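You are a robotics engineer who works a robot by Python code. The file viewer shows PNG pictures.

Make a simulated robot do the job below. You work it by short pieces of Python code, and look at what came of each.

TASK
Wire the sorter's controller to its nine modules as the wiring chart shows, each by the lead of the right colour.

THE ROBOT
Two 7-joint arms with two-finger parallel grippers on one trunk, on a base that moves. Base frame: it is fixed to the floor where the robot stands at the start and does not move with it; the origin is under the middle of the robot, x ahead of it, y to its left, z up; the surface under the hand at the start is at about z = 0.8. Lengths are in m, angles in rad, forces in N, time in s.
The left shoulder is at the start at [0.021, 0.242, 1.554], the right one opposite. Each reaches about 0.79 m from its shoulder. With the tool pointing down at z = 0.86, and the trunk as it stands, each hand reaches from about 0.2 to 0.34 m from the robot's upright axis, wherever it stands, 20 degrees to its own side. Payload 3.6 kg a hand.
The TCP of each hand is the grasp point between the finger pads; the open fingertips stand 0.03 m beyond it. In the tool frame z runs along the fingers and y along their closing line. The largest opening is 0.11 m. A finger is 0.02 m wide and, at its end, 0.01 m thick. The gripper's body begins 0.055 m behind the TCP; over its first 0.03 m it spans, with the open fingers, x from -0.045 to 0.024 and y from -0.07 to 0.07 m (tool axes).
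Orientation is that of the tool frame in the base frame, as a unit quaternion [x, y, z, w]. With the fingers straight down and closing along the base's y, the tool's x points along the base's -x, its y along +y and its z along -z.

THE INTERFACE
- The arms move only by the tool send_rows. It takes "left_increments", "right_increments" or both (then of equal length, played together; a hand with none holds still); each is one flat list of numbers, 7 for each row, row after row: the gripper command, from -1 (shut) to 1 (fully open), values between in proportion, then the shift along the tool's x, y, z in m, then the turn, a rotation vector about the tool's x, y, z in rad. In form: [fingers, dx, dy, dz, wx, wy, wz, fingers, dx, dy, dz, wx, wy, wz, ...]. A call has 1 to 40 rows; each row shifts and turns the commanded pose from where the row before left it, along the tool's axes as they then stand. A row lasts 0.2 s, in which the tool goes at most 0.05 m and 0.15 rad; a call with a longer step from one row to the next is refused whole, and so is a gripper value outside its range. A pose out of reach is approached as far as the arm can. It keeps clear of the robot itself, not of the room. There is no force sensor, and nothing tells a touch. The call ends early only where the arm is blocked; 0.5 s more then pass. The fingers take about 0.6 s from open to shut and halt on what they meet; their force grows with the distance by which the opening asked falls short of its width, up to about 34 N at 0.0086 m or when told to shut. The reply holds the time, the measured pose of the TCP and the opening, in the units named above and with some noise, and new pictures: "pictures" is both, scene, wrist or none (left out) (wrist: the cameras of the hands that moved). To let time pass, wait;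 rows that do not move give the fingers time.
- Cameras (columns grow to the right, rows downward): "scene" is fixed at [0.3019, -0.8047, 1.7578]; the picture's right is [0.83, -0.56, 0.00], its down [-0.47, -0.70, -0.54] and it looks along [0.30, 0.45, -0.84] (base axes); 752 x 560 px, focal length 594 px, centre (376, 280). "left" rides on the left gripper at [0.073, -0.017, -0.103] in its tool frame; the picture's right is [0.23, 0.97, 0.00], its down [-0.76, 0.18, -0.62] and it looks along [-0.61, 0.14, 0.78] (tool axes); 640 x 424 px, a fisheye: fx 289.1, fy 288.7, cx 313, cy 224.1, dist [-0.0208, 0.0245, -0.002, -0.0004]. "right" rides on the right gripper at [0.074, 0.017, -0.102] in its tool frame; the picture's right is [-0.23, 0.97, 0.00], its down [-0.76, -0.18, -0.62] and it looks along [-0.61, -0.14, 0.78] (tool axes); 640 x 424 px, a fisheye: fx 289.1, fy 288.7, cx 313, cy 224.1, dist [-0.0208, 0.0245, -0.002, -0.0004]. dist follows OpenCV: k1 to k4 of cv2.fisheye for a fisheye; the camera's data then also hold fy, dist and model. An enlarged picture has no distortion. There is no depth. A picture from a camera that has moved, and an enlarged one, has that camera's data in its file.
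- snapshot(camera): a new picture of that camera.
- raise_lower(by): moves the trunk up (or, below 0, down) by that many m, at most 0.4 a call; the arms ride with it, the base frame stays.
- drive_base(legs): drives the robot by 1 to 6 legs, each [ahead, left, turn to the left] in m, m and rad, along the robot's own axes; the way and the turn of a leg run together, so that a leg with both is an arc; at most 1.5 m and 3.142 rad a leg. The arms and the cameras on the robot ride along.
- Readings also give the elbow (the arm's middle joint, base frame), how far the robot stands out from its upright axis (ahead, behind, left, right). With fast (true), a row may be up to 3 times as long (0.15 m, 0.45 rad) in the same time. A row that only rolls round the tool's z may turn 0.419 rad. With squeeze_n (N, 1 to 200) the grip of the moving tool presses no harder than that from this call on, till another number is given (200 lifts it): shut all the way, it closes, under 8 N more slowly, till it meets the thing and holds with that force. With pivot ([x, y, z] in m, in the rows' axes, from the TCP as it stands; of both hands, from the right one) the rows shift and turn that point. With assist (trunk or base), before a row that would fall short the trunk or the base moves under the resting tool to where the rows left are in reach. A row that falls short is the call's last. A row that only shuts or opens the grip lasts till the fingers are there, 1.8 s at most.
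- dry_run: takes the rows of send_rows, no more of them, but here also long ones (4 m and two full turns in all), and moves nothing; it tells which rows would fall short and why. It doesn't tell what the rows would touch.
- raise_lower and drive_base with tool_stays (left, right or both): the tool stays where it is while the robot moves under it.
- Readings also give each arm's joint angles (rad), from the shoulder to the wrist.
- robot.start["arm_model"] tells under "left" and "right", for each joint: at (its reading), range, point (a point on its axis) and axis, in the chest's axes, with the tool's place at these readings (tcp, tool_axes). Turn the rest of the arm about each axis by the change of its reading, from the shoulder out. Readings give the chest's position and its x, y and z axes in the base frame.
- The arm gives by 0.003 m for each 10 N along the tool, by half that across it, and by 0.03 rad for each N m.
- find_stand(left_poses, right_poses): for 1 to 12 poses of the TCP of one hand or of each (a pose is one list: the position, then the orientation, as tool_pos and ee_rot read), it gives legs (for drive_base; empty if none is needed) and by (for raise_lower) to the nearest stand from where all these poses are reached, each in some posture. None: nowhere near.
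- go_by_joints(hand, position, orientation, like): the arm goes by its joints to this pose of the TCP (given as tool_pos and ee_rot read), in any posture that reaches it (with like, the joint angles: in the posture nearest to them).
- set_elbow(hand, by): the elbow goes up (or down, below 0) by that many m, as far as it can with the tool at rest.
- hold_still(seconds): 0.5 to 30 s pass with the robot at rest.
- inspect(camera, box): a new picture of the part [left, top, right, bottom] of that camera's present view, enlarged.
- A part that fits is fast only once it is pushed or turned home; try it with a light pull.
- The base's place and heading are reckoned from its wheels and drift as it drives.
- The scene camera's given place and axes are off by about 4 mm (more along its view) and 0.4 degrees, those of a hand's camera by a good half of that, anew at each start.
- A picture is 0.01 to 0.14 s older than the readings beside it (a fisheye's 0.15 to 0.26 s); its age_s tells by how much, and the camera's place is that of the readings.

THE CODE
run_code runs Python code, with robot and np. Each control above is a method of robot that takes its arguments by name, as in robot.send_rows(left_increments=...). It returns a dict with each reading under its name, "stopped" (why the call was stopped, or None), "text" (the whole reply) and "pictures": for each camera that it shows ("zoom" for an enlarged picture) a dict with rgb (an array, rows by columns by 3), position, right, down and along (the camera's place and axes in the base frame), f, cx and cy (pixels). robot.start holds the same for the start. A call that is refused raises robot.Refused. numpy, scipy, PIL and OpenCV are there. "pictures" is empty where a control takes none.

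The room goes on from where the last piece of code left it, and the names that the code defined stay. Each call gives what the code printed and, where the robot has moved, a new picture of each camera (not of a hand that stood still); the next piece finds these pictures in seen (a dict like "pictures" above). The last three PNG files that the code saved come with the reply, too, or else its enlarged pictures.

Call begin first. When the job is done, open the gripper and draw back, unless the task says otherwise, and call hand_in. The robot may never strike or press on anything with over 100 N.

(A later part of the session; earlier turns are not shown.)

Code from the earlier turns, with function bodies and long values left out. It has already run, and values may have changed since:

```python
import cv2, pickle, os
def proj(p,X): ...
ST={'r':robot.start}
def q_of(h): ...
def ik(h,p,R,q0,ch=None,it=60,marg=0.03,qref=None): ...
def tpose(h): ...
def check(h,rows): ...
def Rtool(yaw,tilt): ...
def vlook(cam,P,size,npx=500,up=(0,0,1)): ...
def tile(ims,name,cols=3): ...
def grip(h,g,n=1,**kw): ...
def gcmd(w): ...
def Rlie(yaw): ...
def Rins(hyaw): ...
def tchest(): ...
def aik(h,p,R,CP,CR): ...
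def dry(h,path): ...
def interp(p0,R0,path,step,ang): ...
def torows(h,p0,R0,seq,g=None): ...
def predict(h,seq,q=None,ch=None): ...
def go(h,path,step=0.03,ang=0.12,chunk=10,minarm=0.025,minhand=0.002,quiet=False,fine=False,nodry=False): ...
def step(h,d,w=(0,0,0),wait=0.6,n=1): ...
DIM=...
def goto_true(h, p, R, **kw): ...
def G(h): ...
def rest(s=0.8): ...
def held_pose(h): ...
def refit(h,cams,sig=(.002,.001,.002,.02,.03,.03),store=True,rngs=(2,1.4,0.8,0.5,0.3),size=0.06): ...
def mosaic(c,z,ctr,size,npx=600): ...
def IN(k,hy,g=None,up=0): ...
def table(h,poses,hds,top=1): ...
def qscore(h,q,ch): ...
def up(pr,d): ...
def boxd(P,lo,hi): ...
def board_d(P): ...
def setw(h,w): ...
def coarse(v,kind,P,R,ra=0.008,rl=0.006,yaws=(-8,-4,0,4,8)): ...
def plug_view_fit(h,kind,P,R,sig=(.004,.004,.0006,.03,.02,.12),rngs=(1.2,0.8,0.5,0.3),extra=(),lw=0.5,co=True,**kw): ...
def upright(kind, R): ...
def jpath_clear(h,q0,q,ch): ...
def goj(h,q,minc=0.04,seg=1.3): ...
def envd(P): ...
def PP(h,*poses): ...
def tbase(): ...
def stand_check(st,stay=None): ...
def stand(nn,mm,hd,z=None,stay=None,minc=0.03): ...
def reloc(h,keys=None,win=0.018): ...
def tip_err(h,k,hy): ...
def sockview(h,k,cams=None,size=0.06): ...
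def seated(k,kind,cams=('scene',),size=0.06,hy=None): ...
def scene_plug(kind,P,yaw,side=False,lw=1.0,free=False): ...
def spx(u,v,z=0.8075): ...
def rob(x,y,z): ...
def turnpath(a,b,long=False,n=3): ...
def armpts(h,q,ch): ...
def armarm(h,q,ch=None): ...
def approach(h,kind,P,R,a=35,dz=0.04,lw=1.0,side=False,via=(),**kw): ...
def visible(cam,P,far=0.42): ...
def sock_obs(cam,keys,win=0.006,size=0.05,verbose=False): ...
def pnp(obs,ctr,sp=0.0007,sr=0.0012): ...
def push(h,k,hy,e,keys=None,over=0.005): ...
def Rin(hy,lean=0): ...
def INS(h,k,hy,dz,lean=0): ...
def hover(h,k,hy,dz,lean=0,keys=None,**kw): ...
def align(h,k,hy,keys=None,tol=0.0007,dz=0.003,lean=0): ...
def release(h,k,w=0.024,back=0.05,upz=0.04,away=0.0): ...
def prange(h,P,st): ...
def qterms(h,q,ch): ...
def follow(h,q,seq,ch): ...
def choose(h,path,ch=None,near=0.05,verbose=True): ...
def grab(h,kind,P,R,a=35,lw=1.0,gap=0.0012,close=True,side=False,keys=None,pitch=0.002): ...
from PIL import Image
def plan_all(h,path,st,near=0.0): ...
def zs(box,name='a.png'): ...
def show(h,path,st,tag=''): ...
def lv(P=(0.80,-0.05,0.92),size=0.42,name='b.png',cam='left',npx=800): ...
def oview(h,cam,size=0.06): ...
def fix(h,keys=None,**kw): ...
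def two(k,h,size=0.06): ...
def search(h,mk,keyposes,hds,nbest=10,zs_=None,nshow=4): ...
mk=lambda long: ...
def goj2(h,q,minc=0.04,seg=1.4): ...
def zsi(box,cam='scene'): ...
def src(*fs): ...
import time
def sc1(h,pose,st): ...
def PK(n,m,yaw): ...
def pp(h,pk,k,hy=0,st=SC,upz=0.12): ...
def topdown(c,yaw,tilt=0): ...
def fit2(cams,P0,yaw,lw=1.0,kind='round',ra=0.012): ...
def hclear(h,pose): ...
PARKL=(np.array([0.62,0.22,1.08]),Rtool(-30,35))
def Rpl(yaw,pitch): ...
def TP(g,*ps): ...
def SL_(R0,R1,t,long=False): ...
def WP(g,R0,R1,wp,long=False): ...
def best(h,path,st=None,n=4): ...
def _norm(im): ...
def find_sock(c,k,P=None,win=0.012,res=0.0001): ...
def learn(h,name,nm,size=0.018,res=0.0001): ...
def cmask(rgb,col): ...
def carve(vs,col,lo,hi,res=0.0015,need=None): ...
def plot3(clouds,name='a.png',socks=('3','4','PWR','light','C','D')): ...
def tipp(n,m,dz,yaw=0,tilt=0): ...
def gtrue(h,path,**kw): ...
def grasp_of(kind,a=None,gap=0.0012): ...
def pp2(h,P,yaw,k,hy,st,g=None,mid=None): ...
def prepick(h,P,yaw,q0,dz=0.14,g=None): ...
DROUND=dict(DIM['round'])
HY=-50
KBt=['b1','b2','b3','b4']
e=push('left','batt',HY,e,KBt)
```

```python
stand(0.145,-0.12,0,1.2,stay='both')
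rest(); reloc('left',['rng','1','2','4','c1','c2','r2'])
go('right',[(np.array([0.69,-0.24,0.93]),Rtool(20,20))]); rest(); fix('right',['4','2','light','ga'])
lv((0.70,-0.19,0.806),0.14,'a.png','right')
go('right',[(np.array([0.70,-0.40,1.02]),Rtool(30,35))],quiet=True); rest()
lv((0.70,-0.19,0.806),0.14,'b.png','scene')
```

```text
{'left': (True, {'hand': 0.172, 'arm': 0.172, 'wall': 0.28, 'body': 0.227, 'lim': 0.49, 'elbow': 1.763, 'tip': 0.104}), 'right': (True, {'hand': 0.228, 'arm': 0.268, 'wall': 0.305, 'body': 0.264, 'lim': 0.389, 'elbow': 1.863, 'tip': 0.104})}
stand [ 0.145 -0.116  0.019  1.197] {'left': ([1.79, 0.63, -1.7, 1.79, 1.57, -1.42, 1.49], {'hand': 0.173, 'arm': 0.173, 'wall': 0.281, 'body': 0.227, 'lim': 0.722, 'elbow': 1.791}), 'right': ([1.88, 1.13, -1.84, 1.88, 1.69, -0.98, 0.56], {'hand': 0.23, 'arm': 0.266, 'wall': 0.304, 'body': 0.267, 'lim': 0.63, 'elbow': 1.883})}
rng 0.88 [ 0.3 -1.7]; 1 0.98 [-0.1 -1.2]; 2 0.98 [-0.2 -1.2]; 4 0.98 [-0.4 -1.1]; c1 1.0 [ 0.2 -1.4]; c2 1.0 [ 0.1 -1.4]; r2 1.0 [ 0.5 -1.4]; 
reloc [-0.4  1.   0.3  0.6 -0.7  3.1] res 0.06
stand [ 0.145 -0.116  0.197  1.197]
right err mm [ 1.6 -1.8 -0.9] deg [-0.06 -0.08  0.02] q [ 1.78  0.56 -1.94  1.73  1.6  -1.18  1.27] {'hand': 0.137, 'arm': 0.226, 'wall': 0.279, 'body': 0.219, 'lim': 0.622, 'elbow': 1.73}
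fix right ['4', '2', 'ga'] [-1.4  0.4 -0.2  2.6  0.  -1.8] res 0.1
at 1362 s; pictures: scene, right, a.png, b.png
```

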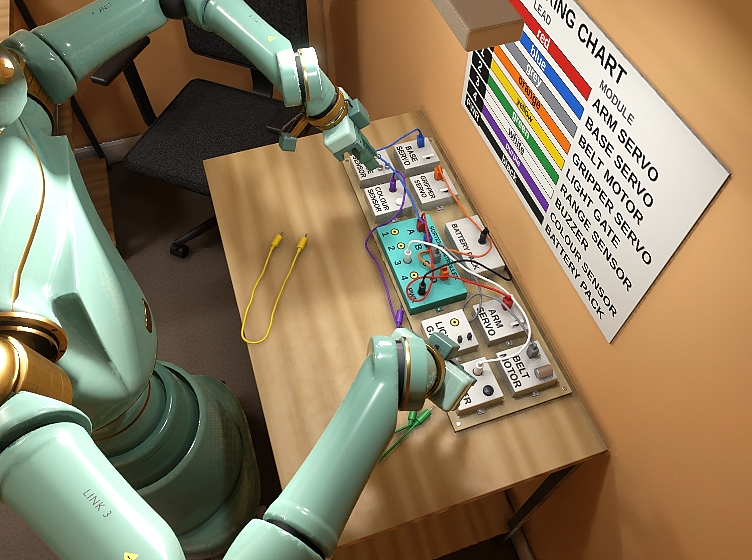

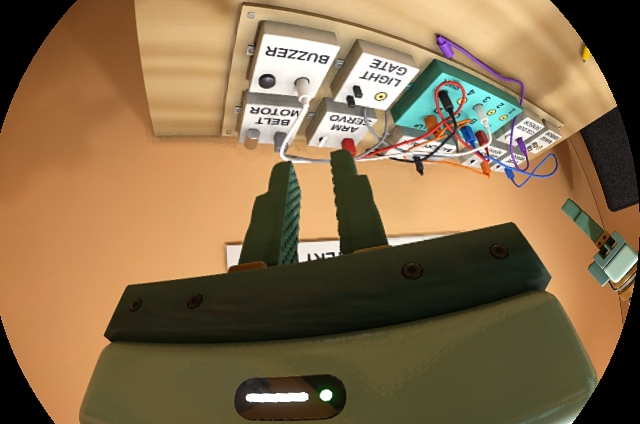

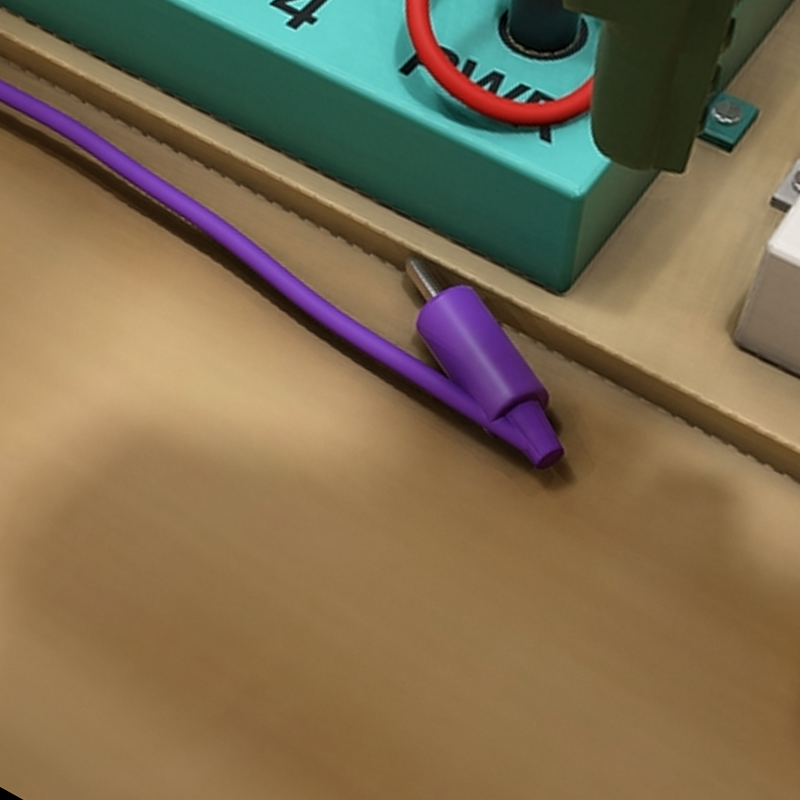

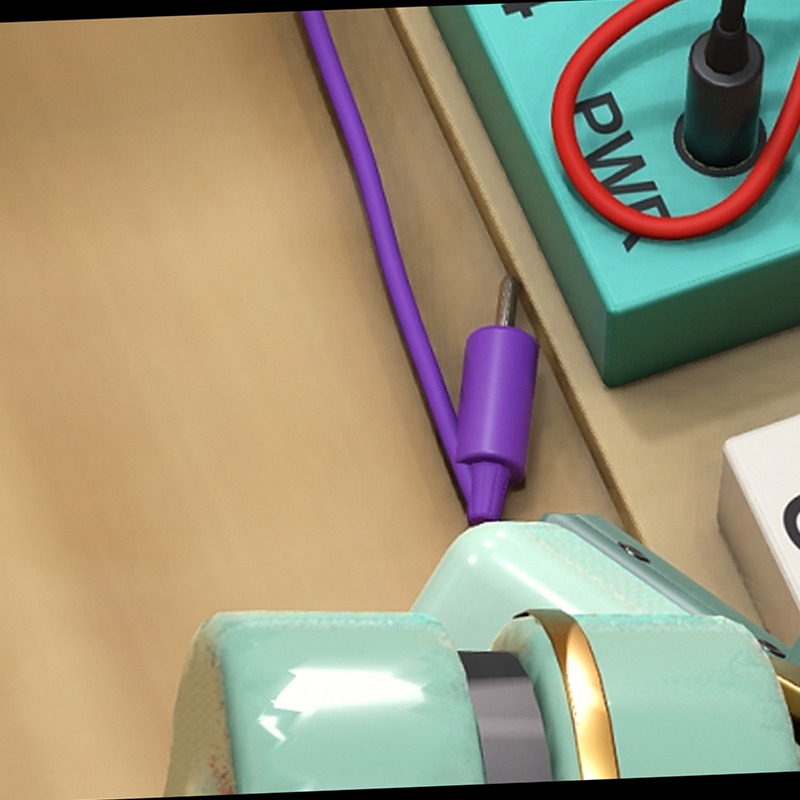

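```python
Pp,Rp,im=scene_plug('round',[0.714,-0.19,0.8064],62,lw=0.6); tile([im],'a.png')
st=tuple(np.round(tbase(),3).tolist()); t0=time.time()
for h,P,yaw in [('left',(0.66,-0.19),-40),('left',(0.66,-0.10),20),('right',(0.68,-0.25),-30),('right',(0.68,-0.24),10)]:
    print(P,yaw); pp2(h,P,yaw,'4',0,st,mid=(0.74,-0.15,1.05))
print(time.time()-t0)
```

```text
plug [ 0.721  -0.1858  0.8064] yaw 62.5 pitch 0.5 roll -1.9 res 0.024
(0.66, -0.19) -40
left
    4
    0
    (0.145, -0.116, 0.197, 1.197)
    (-140, None)
    (220, (0.83, 'lim', 0.0), [1.55, 0.14, -2.27, 1.67, 0.17, -0.91, -0.92])
(0.66, -0.1) 20
left
    4
    0
    (0.145, -0.116, 0.197, 1.197)
    (160, (0.92, 'lim', 0.56), [1.38, -0.05, -2.09, 1.52, 1.11, -2.04, -0.2])
    (-200, (0.09, 'lim', 0.81), [0.4, -0.13, -0.9, 1.52, 1.82, 1.75, 0.68])
(0.68, -0.25) -30
right
    4
    0
    (0.145, -0.116, 0.197, 1.197)
    (-150, (1.37, 'lim', 0.22), [1.39, 0.23, -2.06, 1.66, 1.09, -2.07, -0.14])
    (210, (0.09, 'lim', 0.14), [1.31, 0.27, -1.94, 1.66, 2.71, 2.12, 1.48])
(0.68, -0.24) 10
right
    4
    0
    (0.145, -0.116, 0.197, 1.197)
    (170, (0.09, 'lim', 0.11), [1.64, 0.42, -2.44, 1.92, 2.72, 1.35, 1.88])
    (-190, (0.95, 'lim', 0.1), [1.47, 0.56, -2.2, 1.92, 0.3, -1.34, -0.74])
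30.03618574142456
at 1362 s; pictures: a.png
```

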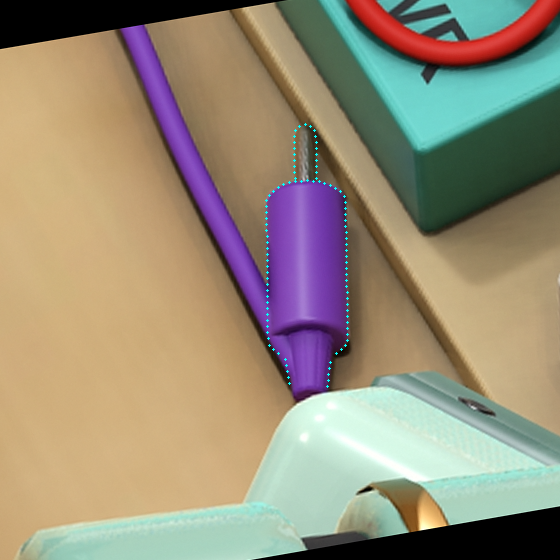

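```python
setw('right',0.019)
lat=np.cross([0,0,1.],Rp[:,0])
ct=Pp-0.0365*Rp[:,0]+0.001*lat
a=topdown(ct,62.5); b1=topdown(ct+[-0.035,0,0],62.5); b2=topdown([0.645,-0.21],-30)
path=[up(a,0.12),a,b1,b2]
print(follow('right',q_of('right'),interp(*tpose('right'),path,.04,.15),tchest()),hclear('right',a))
go('right',[up(a,0.12),up(a,0.022)]); rest(); fix('right',['4','2','1','light','ga'])
Pp,Rp,ims=plug_view_fit('right','round',Pp,Rp,lw=0.6)
def footprint(h,pose,w,z=0.802):
    p,R=pose; out=[]
    for s in (1,-1): out.append(np.array([p+R@np.array([x,s*y,0.03]) for x,y in [(-.01,w/2),(.01,w/2),(.01,w/2+.01),(-.01,w/2+.01)]]))
    return out
v=vlook('right',ct,0.09,700,up=Rp[:,0]); im=v['rgb'].copy()
for f in footprint('right',a,0.019): cv2.polylines(im,[proj(v,f).astype(np.int32)],True,(255,0,0),1)
Image.fromarray(im).save('a.png')
```

```text
((1.05, 'lim', 0.95), array([ 1.7345,  0.2657, -2.1995,  1.4614,  1.9826, -1.1207,  1.9853])) (0.0212, 1, array([ 0.742, -0.187,  0.89 ]), array([-0.045, -0.02 , -0.058,  0.   ]))
right err mm [-2.7  0.8  0. ] deg [ 0.06 -0.25  0.14] q [ 1.61  0.27 -1.94  1.2   2.01 -1.38  0.24] {'hand': 0.042, 'arm': 0.132, 'wall': 0.207, 'body': 0.18, 'lim': 0.63, 'elbow': 1.199}
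fix right ['light', 'ga'] [-1.2 -2.1  1.9 -0.1 -0.9 -2.7] res 0.07
plug [ 0.7199 -0.1854  0.8069] yaw 63.2 pitch 0.1 roll -1.7 res 0.047
at 1367 s; pictures: scene, right, a.png
```

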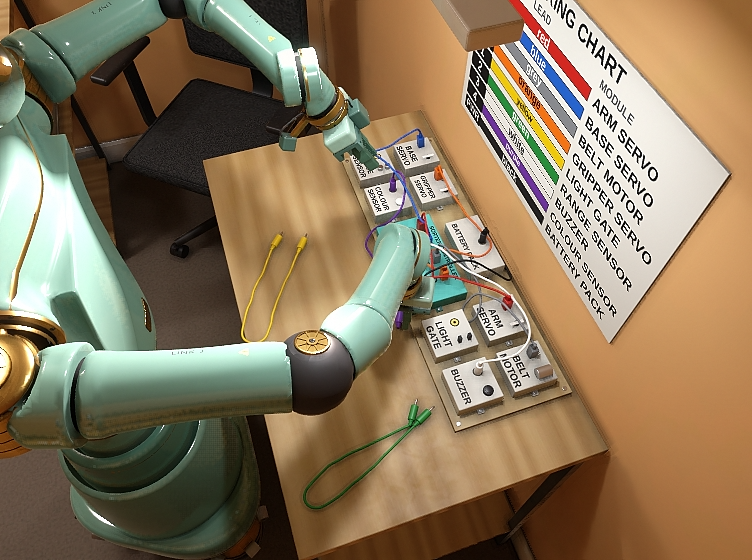

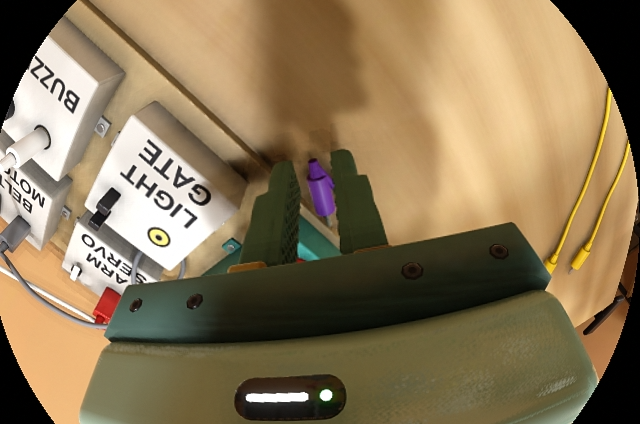

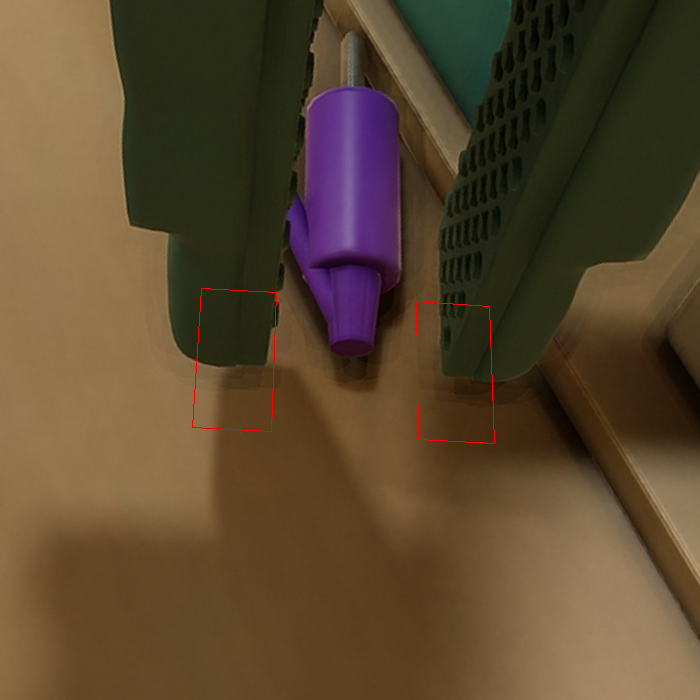

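```python
lat=np.cross([0,0,1.],Rp[:,0]); ct=Pp-0.0365*Rp[:,0]+0.002*lat
a=up(topdown(ct,62.5),0.001); b1=up(topdown(ct+[-0.035,0,0],62.5),0.003); b2=up(topdown([0.645,-0.21],-30),0.003)
gtrue('right',[up(a,0.012),a],step=0.006,quiet=True); rest()
grip('right',gcmd(0.003),3); print(ST['r']['right_width'])
gtrue('right',[b1,b2],step=0.008,quiet=True); rest()
setw('right',0.026); rest()
step('right',[0,0,0.08],n=4,wait=0)
go('right',[(np.array([0.72,-0.38,1.0]),Rtool(0,25))],quiet=True); rest(2)
zs([290,200,470,380],'a.png')
```

```text
0.0067
at 1382 s; pictures: scene, right, a.png
```

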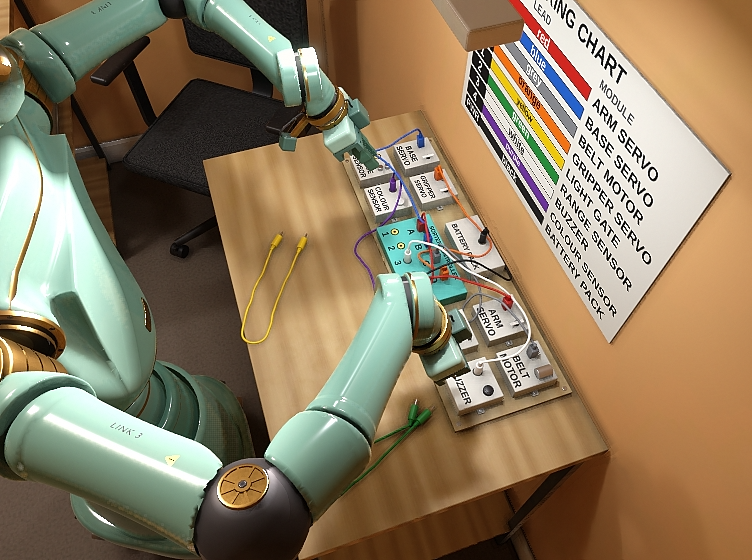

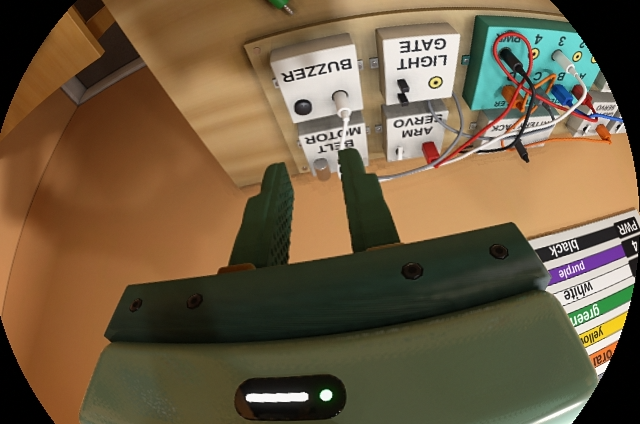

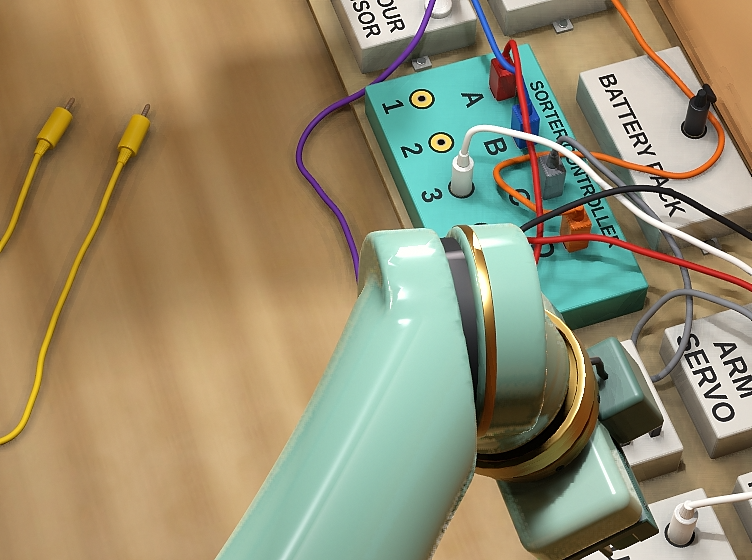

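```python
go('left',[PARKL],quiet=True)
prepick('right',(0.676,-0.228),-30,[1.39,0.23,-2.06,1.66,1.09,-2.07,-0.14],dz=0.14)
go('right',[up(PK(0.676,-0.228,-30),0.06)]); rest(); fix('right',['light','ga','ht','bu','er'])
lv((0.665,-0.22,0.806),0.14,'a.png','right')
```

```text
right by joints [ 1.62  0.25 -1.89  1.92  1.56 -2.44  0.01] off 0.04 {'hand': 0.163, 'arm': 0.226, 'wall': 0.374, 'body': 0.141, 'lim': 0.42, 'elbow': 1.922}
right err mm [-0.4  1.3 -0.7] deg [ 0.22  0.   -0.2 ] q [ 1.45  0.22 -1.95  1.78  1.3  -2.3  -0.05] {'hand': 0.084, 'arm': 0.147, 'wall': 0.383, 'body': 0.152, 'lim': 0.558, 'elbow': 1.782}
fix right ['light', 'ga', 'ht', 'bu', 'er'] [-0.9  0.2 -0.6  0.7 -1.5 -0.1] res 0.29
at 1388 s; pictures: scene, right, left, a.png
```

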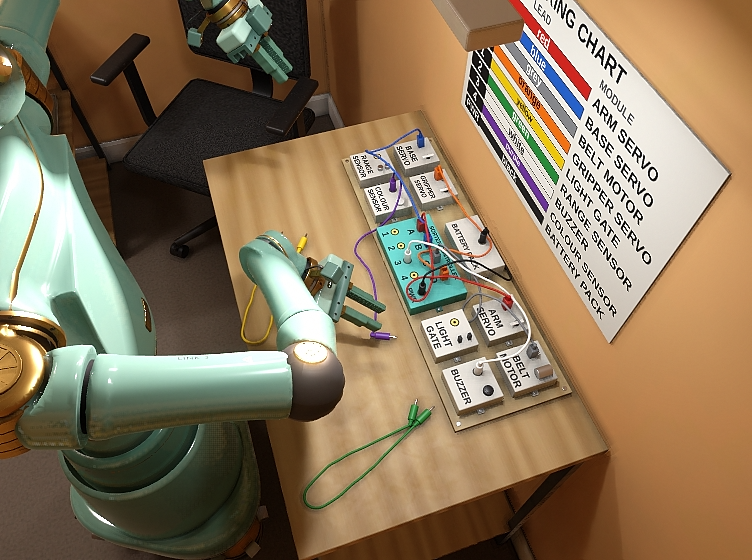

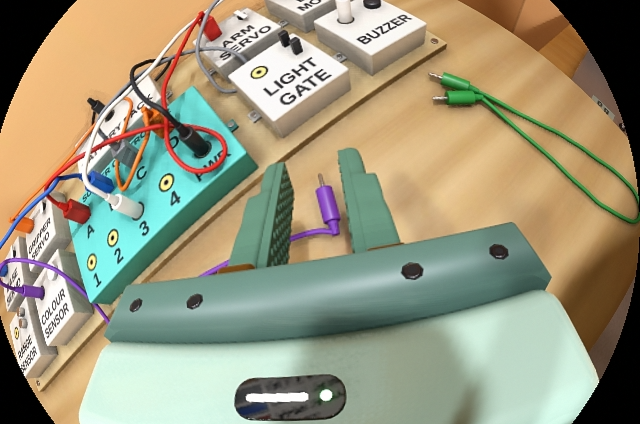

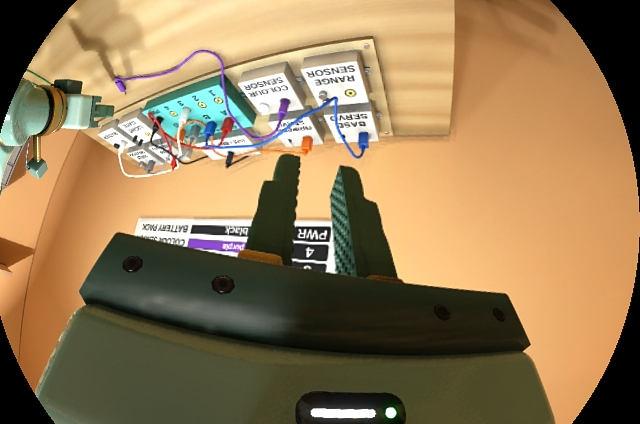

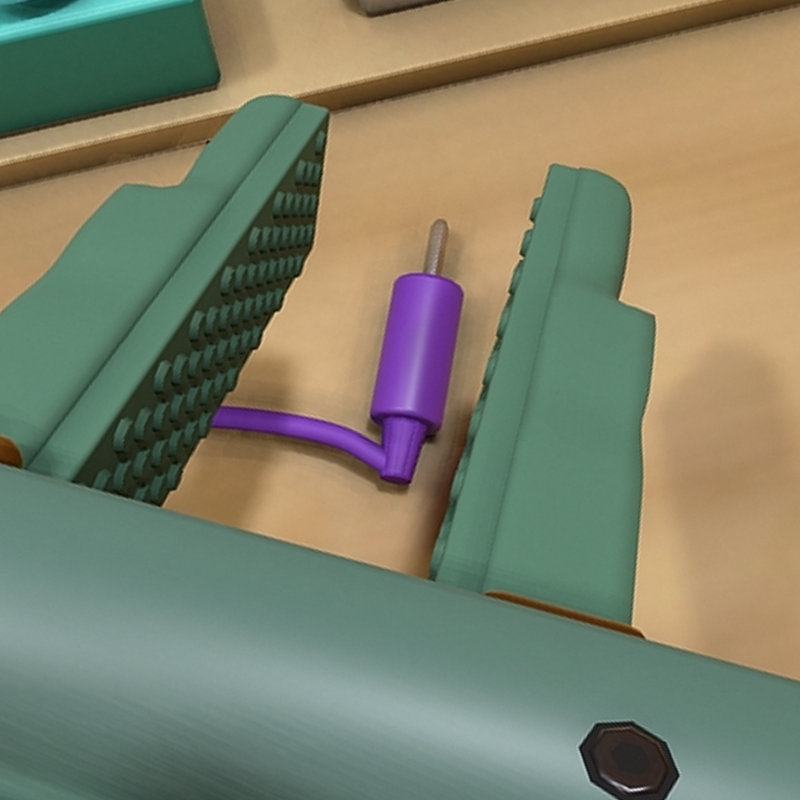

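```python
Pp,Rp,ims=approach('right','round',np.array([0.676,-0.228,0.8064]),Rlie(-30),lw=0.6)
grab('right','round',Pp,Rp,lw=0.6,gap=0.0009,keys=['light','4','2'])
R0=held_pose('right')[1]
path=WP(G('right'),R0,Rins(0),[(0.68,-0.225,0.90,0),(0.70,-0.21,1.0,0.35),(0.74,-0.18,1.08,0.7),(0.79,-0.15,1.10,1)])
more=PP('right',((0.85,-0.16,1.02),Rins(10)),((0.81,-0.145,0.96),Rins(5)),((0.7642,-0.1376,0.89),Rins(0)))
print(follow('right',q_of('right'),interp(*tpose('right'),path+more,.04,.15),tchest()))
go('right',path,step=0.02); rest(1)
zs([320,100,560,360],'a.png'); lv((0.80,-0.05,0.95),0.4,'b.png','left')
```

```text
right err mm [0.1 0.2 1.2] deg [-0.24  0.11 -0.03] q [ 1.42  0.21 -1.97  1.73  1.24 -2.26 -0.08] {'hand': 0.064, 'arm': 0.127, 'wall': 0.386, 'body': 0.156, 'lim': 0.596, 'elbow': 1.733}
fix right ['4', 'light', '2', '1'] [-1.1 -0.1  0.5 -0.1 -0.1  0.8] res 0.01
plug [ 0.6851 -0.2306  0.8059] yaw -24.5 pitch 0.1 roll 0.4 res 0.014
fix right ['light', '4', '2'] [-0.4 -1.3  0.3  1.6  0.  -0.9] res 0.02
plug [ 0.6848 -0.2306  0.8065] yaw -24.6 pitch 0.0 roll -0.0 res 0.022
right err mm [ 1.9 -1.8  0.2] deg [-0.1   0.09  0.13] q [ 1.37  0.22 -2.05  1.66  1.01 -2.02 -0.22] {'hand': 0.023, 'arm': 0.086, 'wall': 0.391, 'body': 0.163, 'lim': 0.512, 'elbow': 1.665}
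fix right ['4', '2'] [ 0.2 -1.3  1.   1.2 -0.3 -0.7] res 0.02
off target mm [-0.4  0.2  0.2]
fix right ['light', '4', '2'] [-1.6  0.2  0.1  0.6  0.  -0.4] res 0.01
plug [ 0.6853 -0.2304  0.8066] yaw -24.6 pitch -0.0 roll -0.0 res 0.008
width 0.0116 in tool [ 0.0027 -0.0004  0.0378] nominal [0.0025 0.     0.0383] axis [0.5741 0.0022 0.8188] nominal [0.5736 0.     0.8192]
((1.38, 'lim', 0.23), array([ 1.3719,  0.2164, -1.4828,  1.4404,  1.1382, -1.6128,  1.7782]))
right err mm [-1.4  1.6  0.6] deg [ 0.26 -0.2  -0.16] q [ 1.78  0.22 -1.37  1.39  1.62 -1.87  1.73] {'hand': 0.152, 'arm': 0.152, 'wall': 0.249, 'body': 0.174, 'lim': 0.619, 'elbow': 1.388}
at 1403 s; pictures: scene, right, a.png, b.png
```

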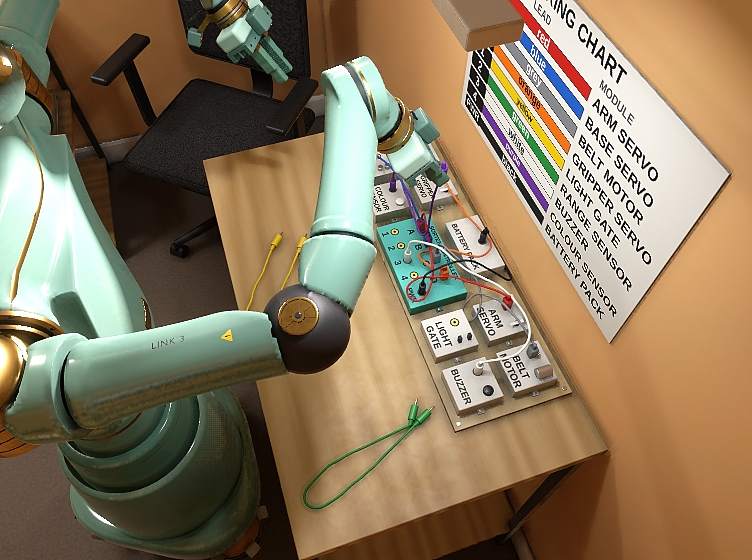

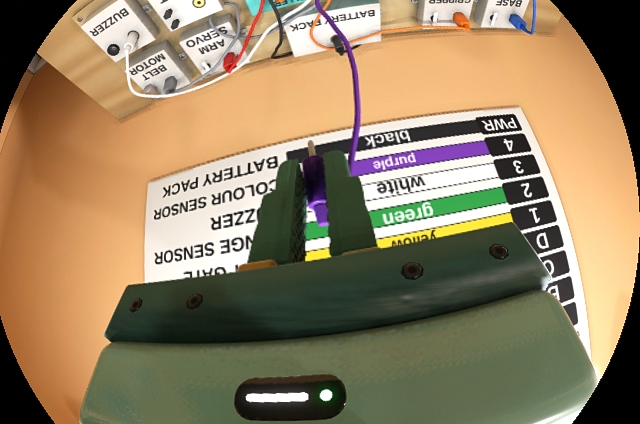

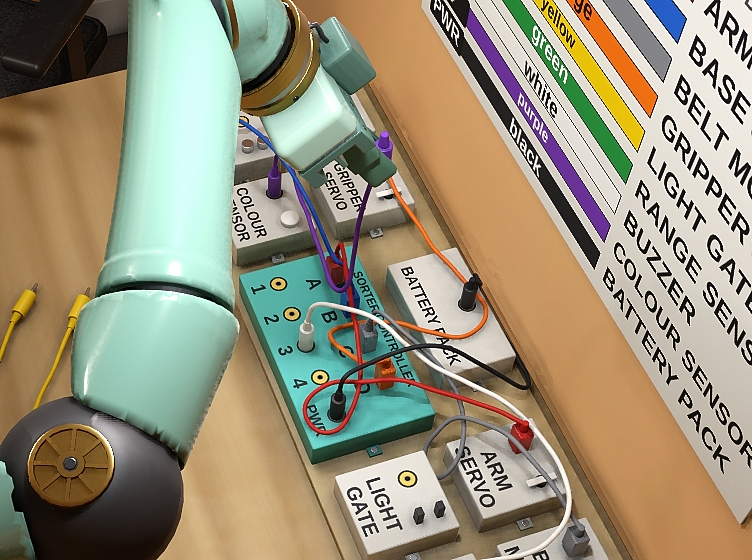

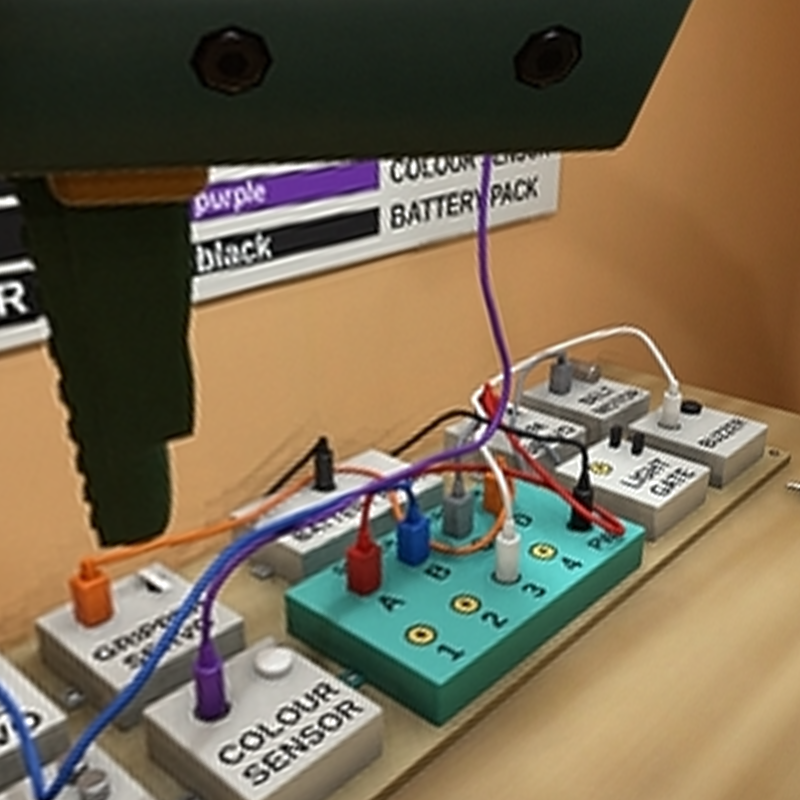

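```python
more=PP('right',((0.885,-0.17,1.06),Rins(15)),((0.885,-0.17,0.975),Rins(15)),((0.81,-0.15,0.955),Rins(5)),((0.7642,-0.1376,0.92),Rins(0)))
print(follow('right',q_of('right'),interp(*tpose('right'),more,.04,.15),tchest()))
go('right',more[:2],step=0.02); rest(0.7); lv((0.82,-0.05,0.90),0.35,'a.png','left')
go('right',more[2:],step=0.015); rest(0.7); lv((0.82,-0.05,0.90),0.35,'b.png','left')
zs([340,130,540,330],'c.png')
```

```text
((1.37, 'elb', 0.18), array([ 1.4178,  0.2247, -1.4559,  1.4765,  1.2099, -1.6803,  1.7941]))
right err mm [ 0.1 -2.4  2.2] deg [-0.17 -0.18  0.  ] q [ 1.52  0.13 -1.28  0.89  1.34 -1.32  0.89] {'hand': 0.084, 'arm': 0.241, 'wall': 0.149, 'body': 0.158, 'lim': 0.535, 'elbow': 0.894}
right err mm [ 0.5  0.1 -2. ] deg [0.27 0.05 0.09] q [ 1.4   0.22 -1.44  1.47  1.19 -1.67  1.78] {'hand': 0.125, 'arm': 0.213, 'wall': 0.273, 'body': 0.17, 'lim': 0.626, 'elbow': 1.473}
at 1411 s; pictures: scene, right, a.png, b.png, c.png
```

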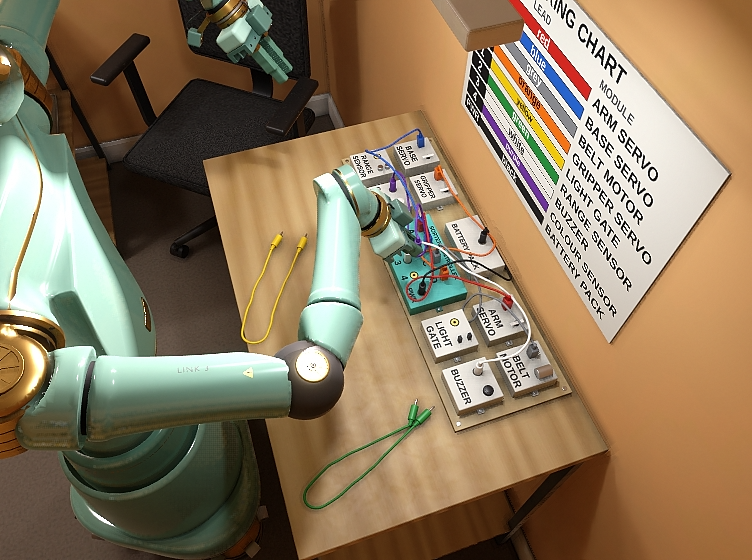

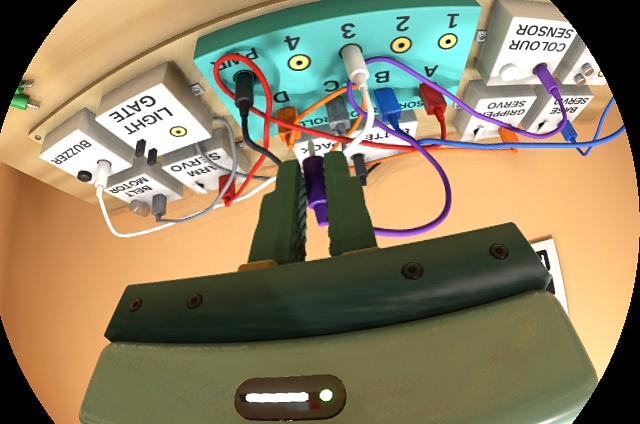

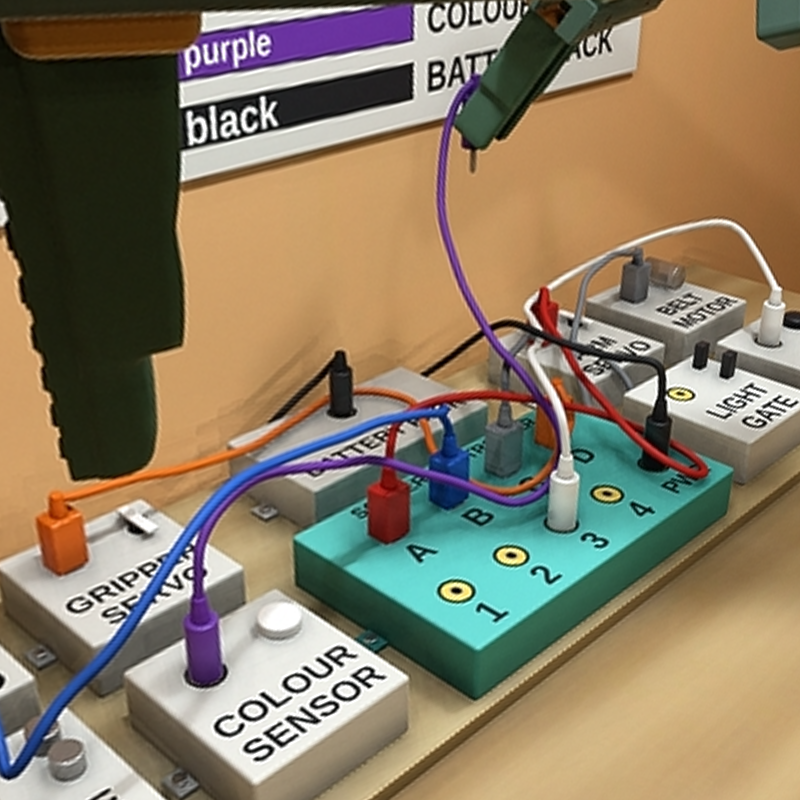

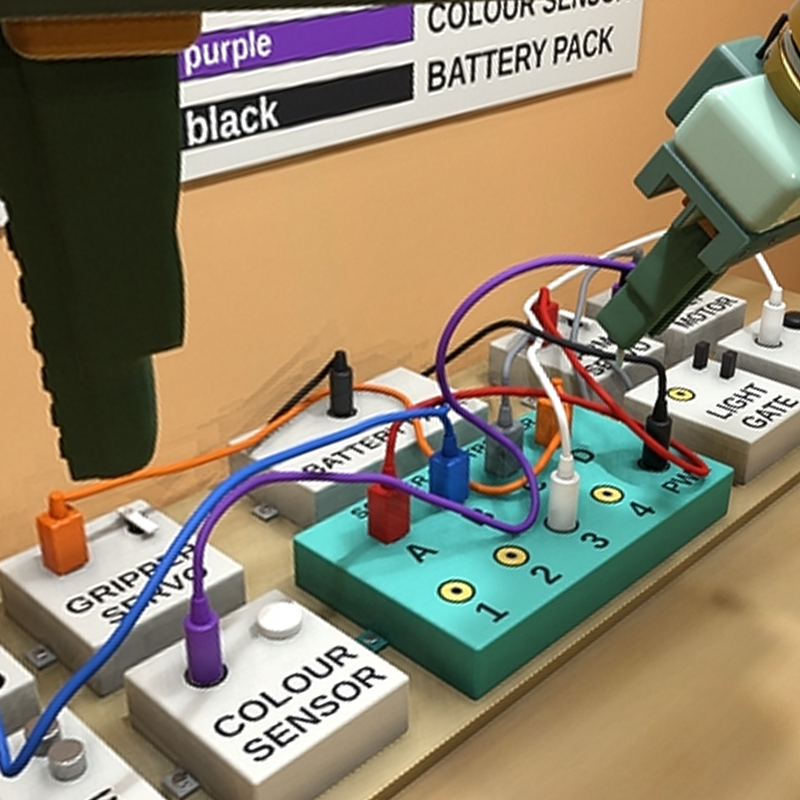

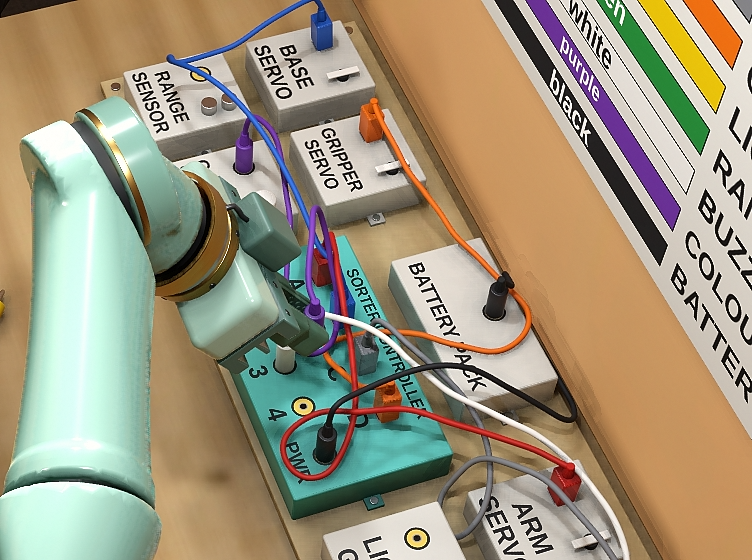

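```python
b=tbase(); stand(b[0],b[1],b[2],1.13,stay='both')
more=PP('right',((0.80,-0.17,1.05),Rins(10)),((0.87,-0.18,1.13),Rins(20)),((0.89,-0.10,1.13),Rins(30)),((0.895,-0.04,1.06),Rins(35)),((0.895,-0.05,0.98),Rins(35)),((0.87,-0.14,0.965),Rins(20)),((0.81,-0.15,0.955),Rins(5)),((0.7642,-0.1376,0.92),Rins(0)))
print(follow('right',q_of('right'),interp(*tpose('right'),more,.04,.15),tchest()),predict('right',interp(*tpose('right'),more,.04,.15)))
go('right',more[:3],step=0.02); rest(0.7); lv((0.82,-0.02,0.92),0.35,'a.png','left')
zs([340,100,580,330],'c.png')
```

```text
{'left': (True, {'hand': 0.215, 'arm': 0.223, 'wall': 0.384, 'body': 0.277, 'lim': 0.413, 'elbow': 2.092, 'tip': 0.203}), 'right': (True, {'hand': 0.125, 'arm': 0.207, 'wall': 0.271, 'body': 0.17, 'lim': 0.626, 'elbow': 1.467, 'tip': 0.019})}
stand [ 0.145 -0.116  0.197  1.131] {'left': ([2.02, 1.45, -1.44, 2.13, 2.13, -1.51, 0.62], {'hand': 0.215, 'arm': 0.223, 'wall': 0.384, 'body': 0.278, 'lim': 0.384, 'elbow': 2.129}), 'right': ([1.58, 0.26, -1.4, 1.63, 1.4, -1.88, 1.92], {'hand': 0.125, 'arm': 0.211, 'wall': 0.273, 'body': 0.177, 'lim': 0.659, 'elbow': 1.627})}
((-1, 'fail', 0.36), array([ 2.0582, -0.2488, -0.9945,  0.1938,  1.6332, -1.578 ,  0.3941])) (False, array([ 1.0952, -0.0166, -0.745 ,  1.6246,  1.0468, -2.3388,  1.6486]), {'hand': 0.058, 'arm': 0.087, 'wall': 0.119, 'body': 0.08, 'lim': 0.03, 'elbow': 0.068})
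right err mm [ 0.2 -3.8 -1.3] deg [-0.22 -0.08 -0.43] q [ 2.08 -0.27 -0.98  0.13  1.63 -1.57  0.36] {'hand': 0.069, 'arm': 0.121, 'wall': 0.13, 'body': 0.096, 'lim': 0.096, 'elbow': 0.131}
at 1419 s; pictures: scene, right, a.png, c.png
```

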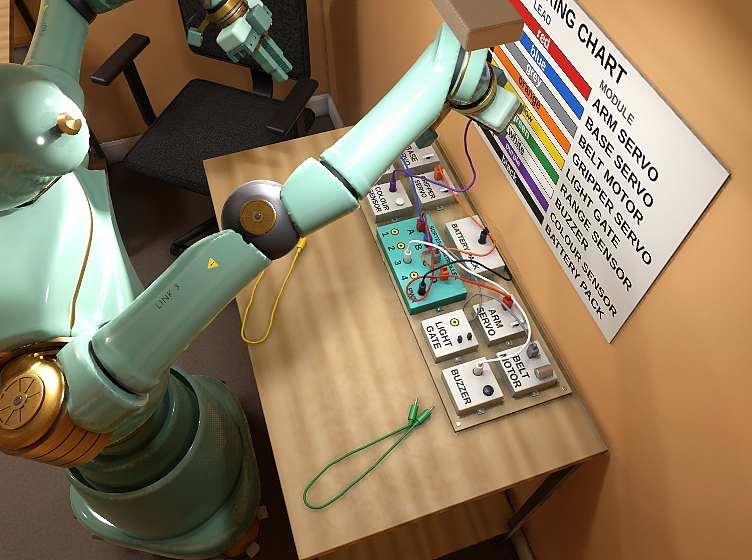

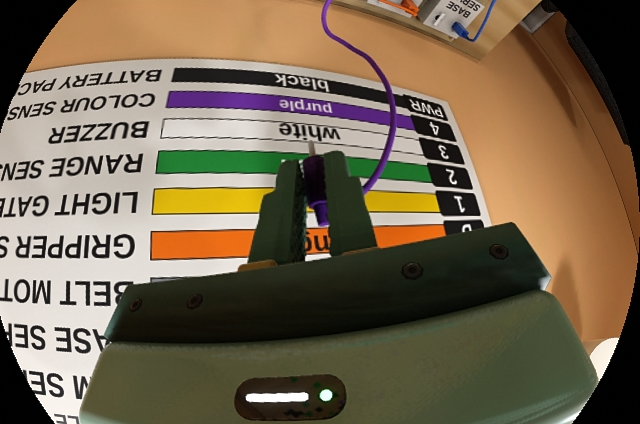

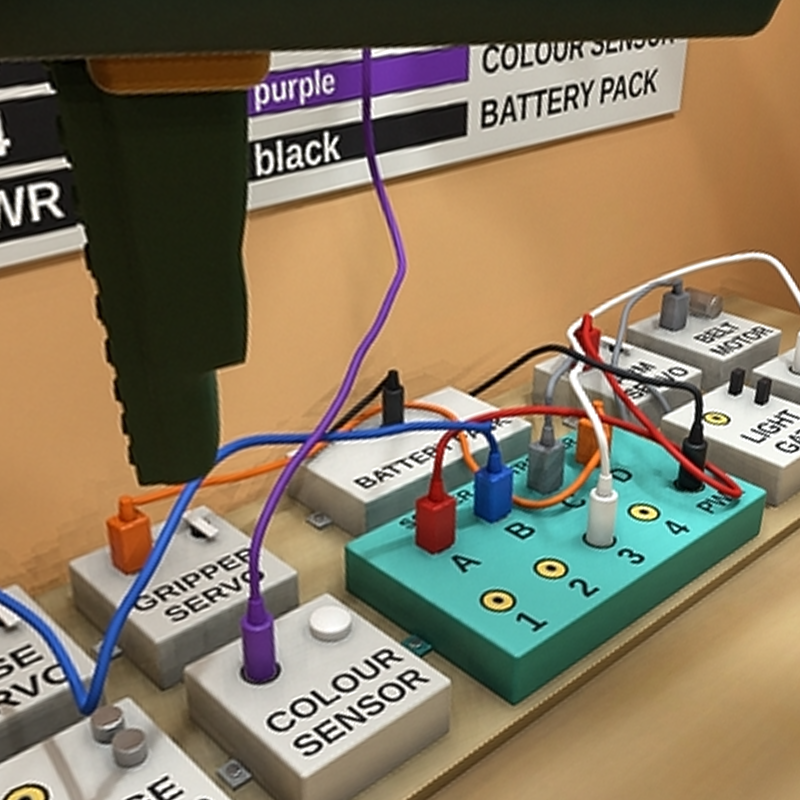

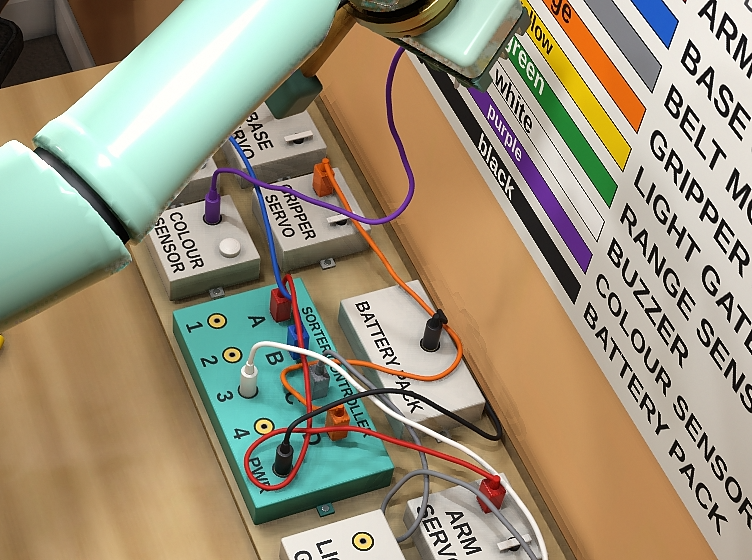

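```python
tail_=PP('right',((0.81,-0.15,0.955),Rins(5)),((0.7642,-0.1376,0.92),Rins(0)))
for cand in [[((0.88,-0.11,1.07),25),((0.88,-0.11,0.98),25)],[((0.875,-0.09,1.07),20),((0.875,-0.08,0.98),20)],[((0.885,-0.11,1.07),15),((0.89,-0.11,0.98),15)],[((0.88,-0.09,1.07),10),((0.88,-0.07,0.98),10)]]:
    pth=PP('right',*[(p,Rins(y)) for p,y in cand])
    seq=interp(*tpose('right'),pth+tail_,.03,.15); q=q_of('right'); o=[]
    for p,R in seq: q,ok=ik('right',p,R,q,tchest()); o.append(round(q[3],2) if ok else None)
    print(cand,o)
```

```text
[((0.88, -0.11, 1.07), 25), ((0.88, -0.11, 0.98), 25)] [None, None, None, None, None, None, None, None, None, None, None]
[((0.875, -0.09, 1.07), 20), ((0.875, -0.08, 0.98), 20)] [None, None, None, None, None, None, None, None, None, None, None, None, None]
[((0.885, -0.11, 1.07), 15), ((0.89, -0.11, 0.98), 15)] [None, None, None, None, None, None, None, None, None, None, None, None]
[((0.88, -0.09, 1.07), 10), ((0.88, -0.07, 0.98), 10)] [None, None, None, None, None, None, None, None, None, None, None, None, None]
at 1419 s; pictures: none, as the robot has not moved
```

```python
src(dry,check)
for cand in [[((0.88,-0.11,1.07),25),((0.88,-0.11,0.98),25)],[((0.875,-0.09,1.07),20),((0.875,-0.08,0.98),20)],[((0.885,-0.11,1.07),15),((0.89,-0.11,0.98),15)]]:
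    pth=PP('right',*[(p,Rins(y)) for p,y in cand]); p0,R0_=tpose('right')
    print(cand,check('right',torows('right',p0,R0_,interp(p0,R0_,pth+tail_,0.04,0.15))))
    print([ [round(float(x),2) for x in (lambda r:(r[1].max(),))(aik('right',p,R,tchest()[0][None],tchest()[1][None]))] for p,R in pth])
```

```text
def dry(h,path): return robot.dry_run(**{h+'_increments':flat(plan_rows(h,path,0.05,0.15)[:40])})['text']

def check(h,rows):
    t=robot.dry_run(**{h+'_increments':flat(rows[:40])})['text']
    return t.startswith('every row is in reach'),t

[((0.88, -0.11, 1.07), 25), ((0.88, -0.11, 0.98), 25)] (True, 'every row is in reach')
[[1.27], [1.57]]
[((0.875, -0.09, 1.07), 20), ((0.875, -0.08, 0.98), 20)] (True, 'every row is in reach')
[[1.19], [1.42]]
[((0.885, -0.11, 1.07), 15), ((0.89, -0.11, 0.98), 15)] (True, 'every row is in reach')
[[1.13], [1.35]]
at 1424 s; pictures: scene
```

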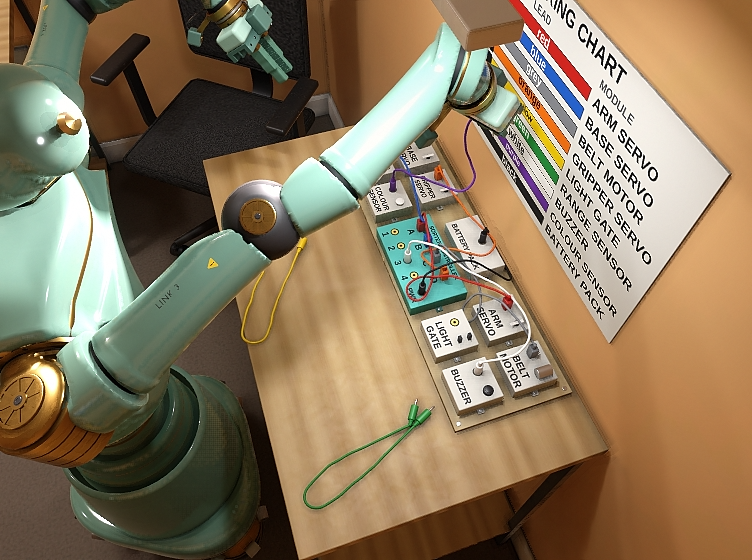

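```python
go('right',PP('right',((0.88,-0.105,1.07),Rins(22))),step=0.015)
go('right',PP('right',((0.88,-0.09,0.985),Rins(22))),step=0.015); rest(0.7); lv((0.84,-0.04,0.90),0.3,'a.png','left')
zs([340,100,580,330],'c.png')
```

```text
right err mm [-0.1  0.2 -1.5] deg [0.68 0.3  0.28] q [ 1.82 -0.03 -1.06  0.8   1.52 -1.66  0.87] {'hand': 0.084, 'arm': 0.183, 'wall': 0.146, 'body': 0.137, 'lim': 0.373, 'elbow': 0.798}
right err mm [ 1.4 -0.   0.6] deg [-0.43 -0.31 -0.36] q [ 1.69 -0.01 -1.17  0.88  1.4  -1.51  0.91] {'hand': 0.086, 'arm': 0.228, 'wall': 0.149, 'body': 0.137, 'lim': 0.389, 'elbow': 0.88}
at 1431 s; pictures: scene, right, a.png, c.png
```

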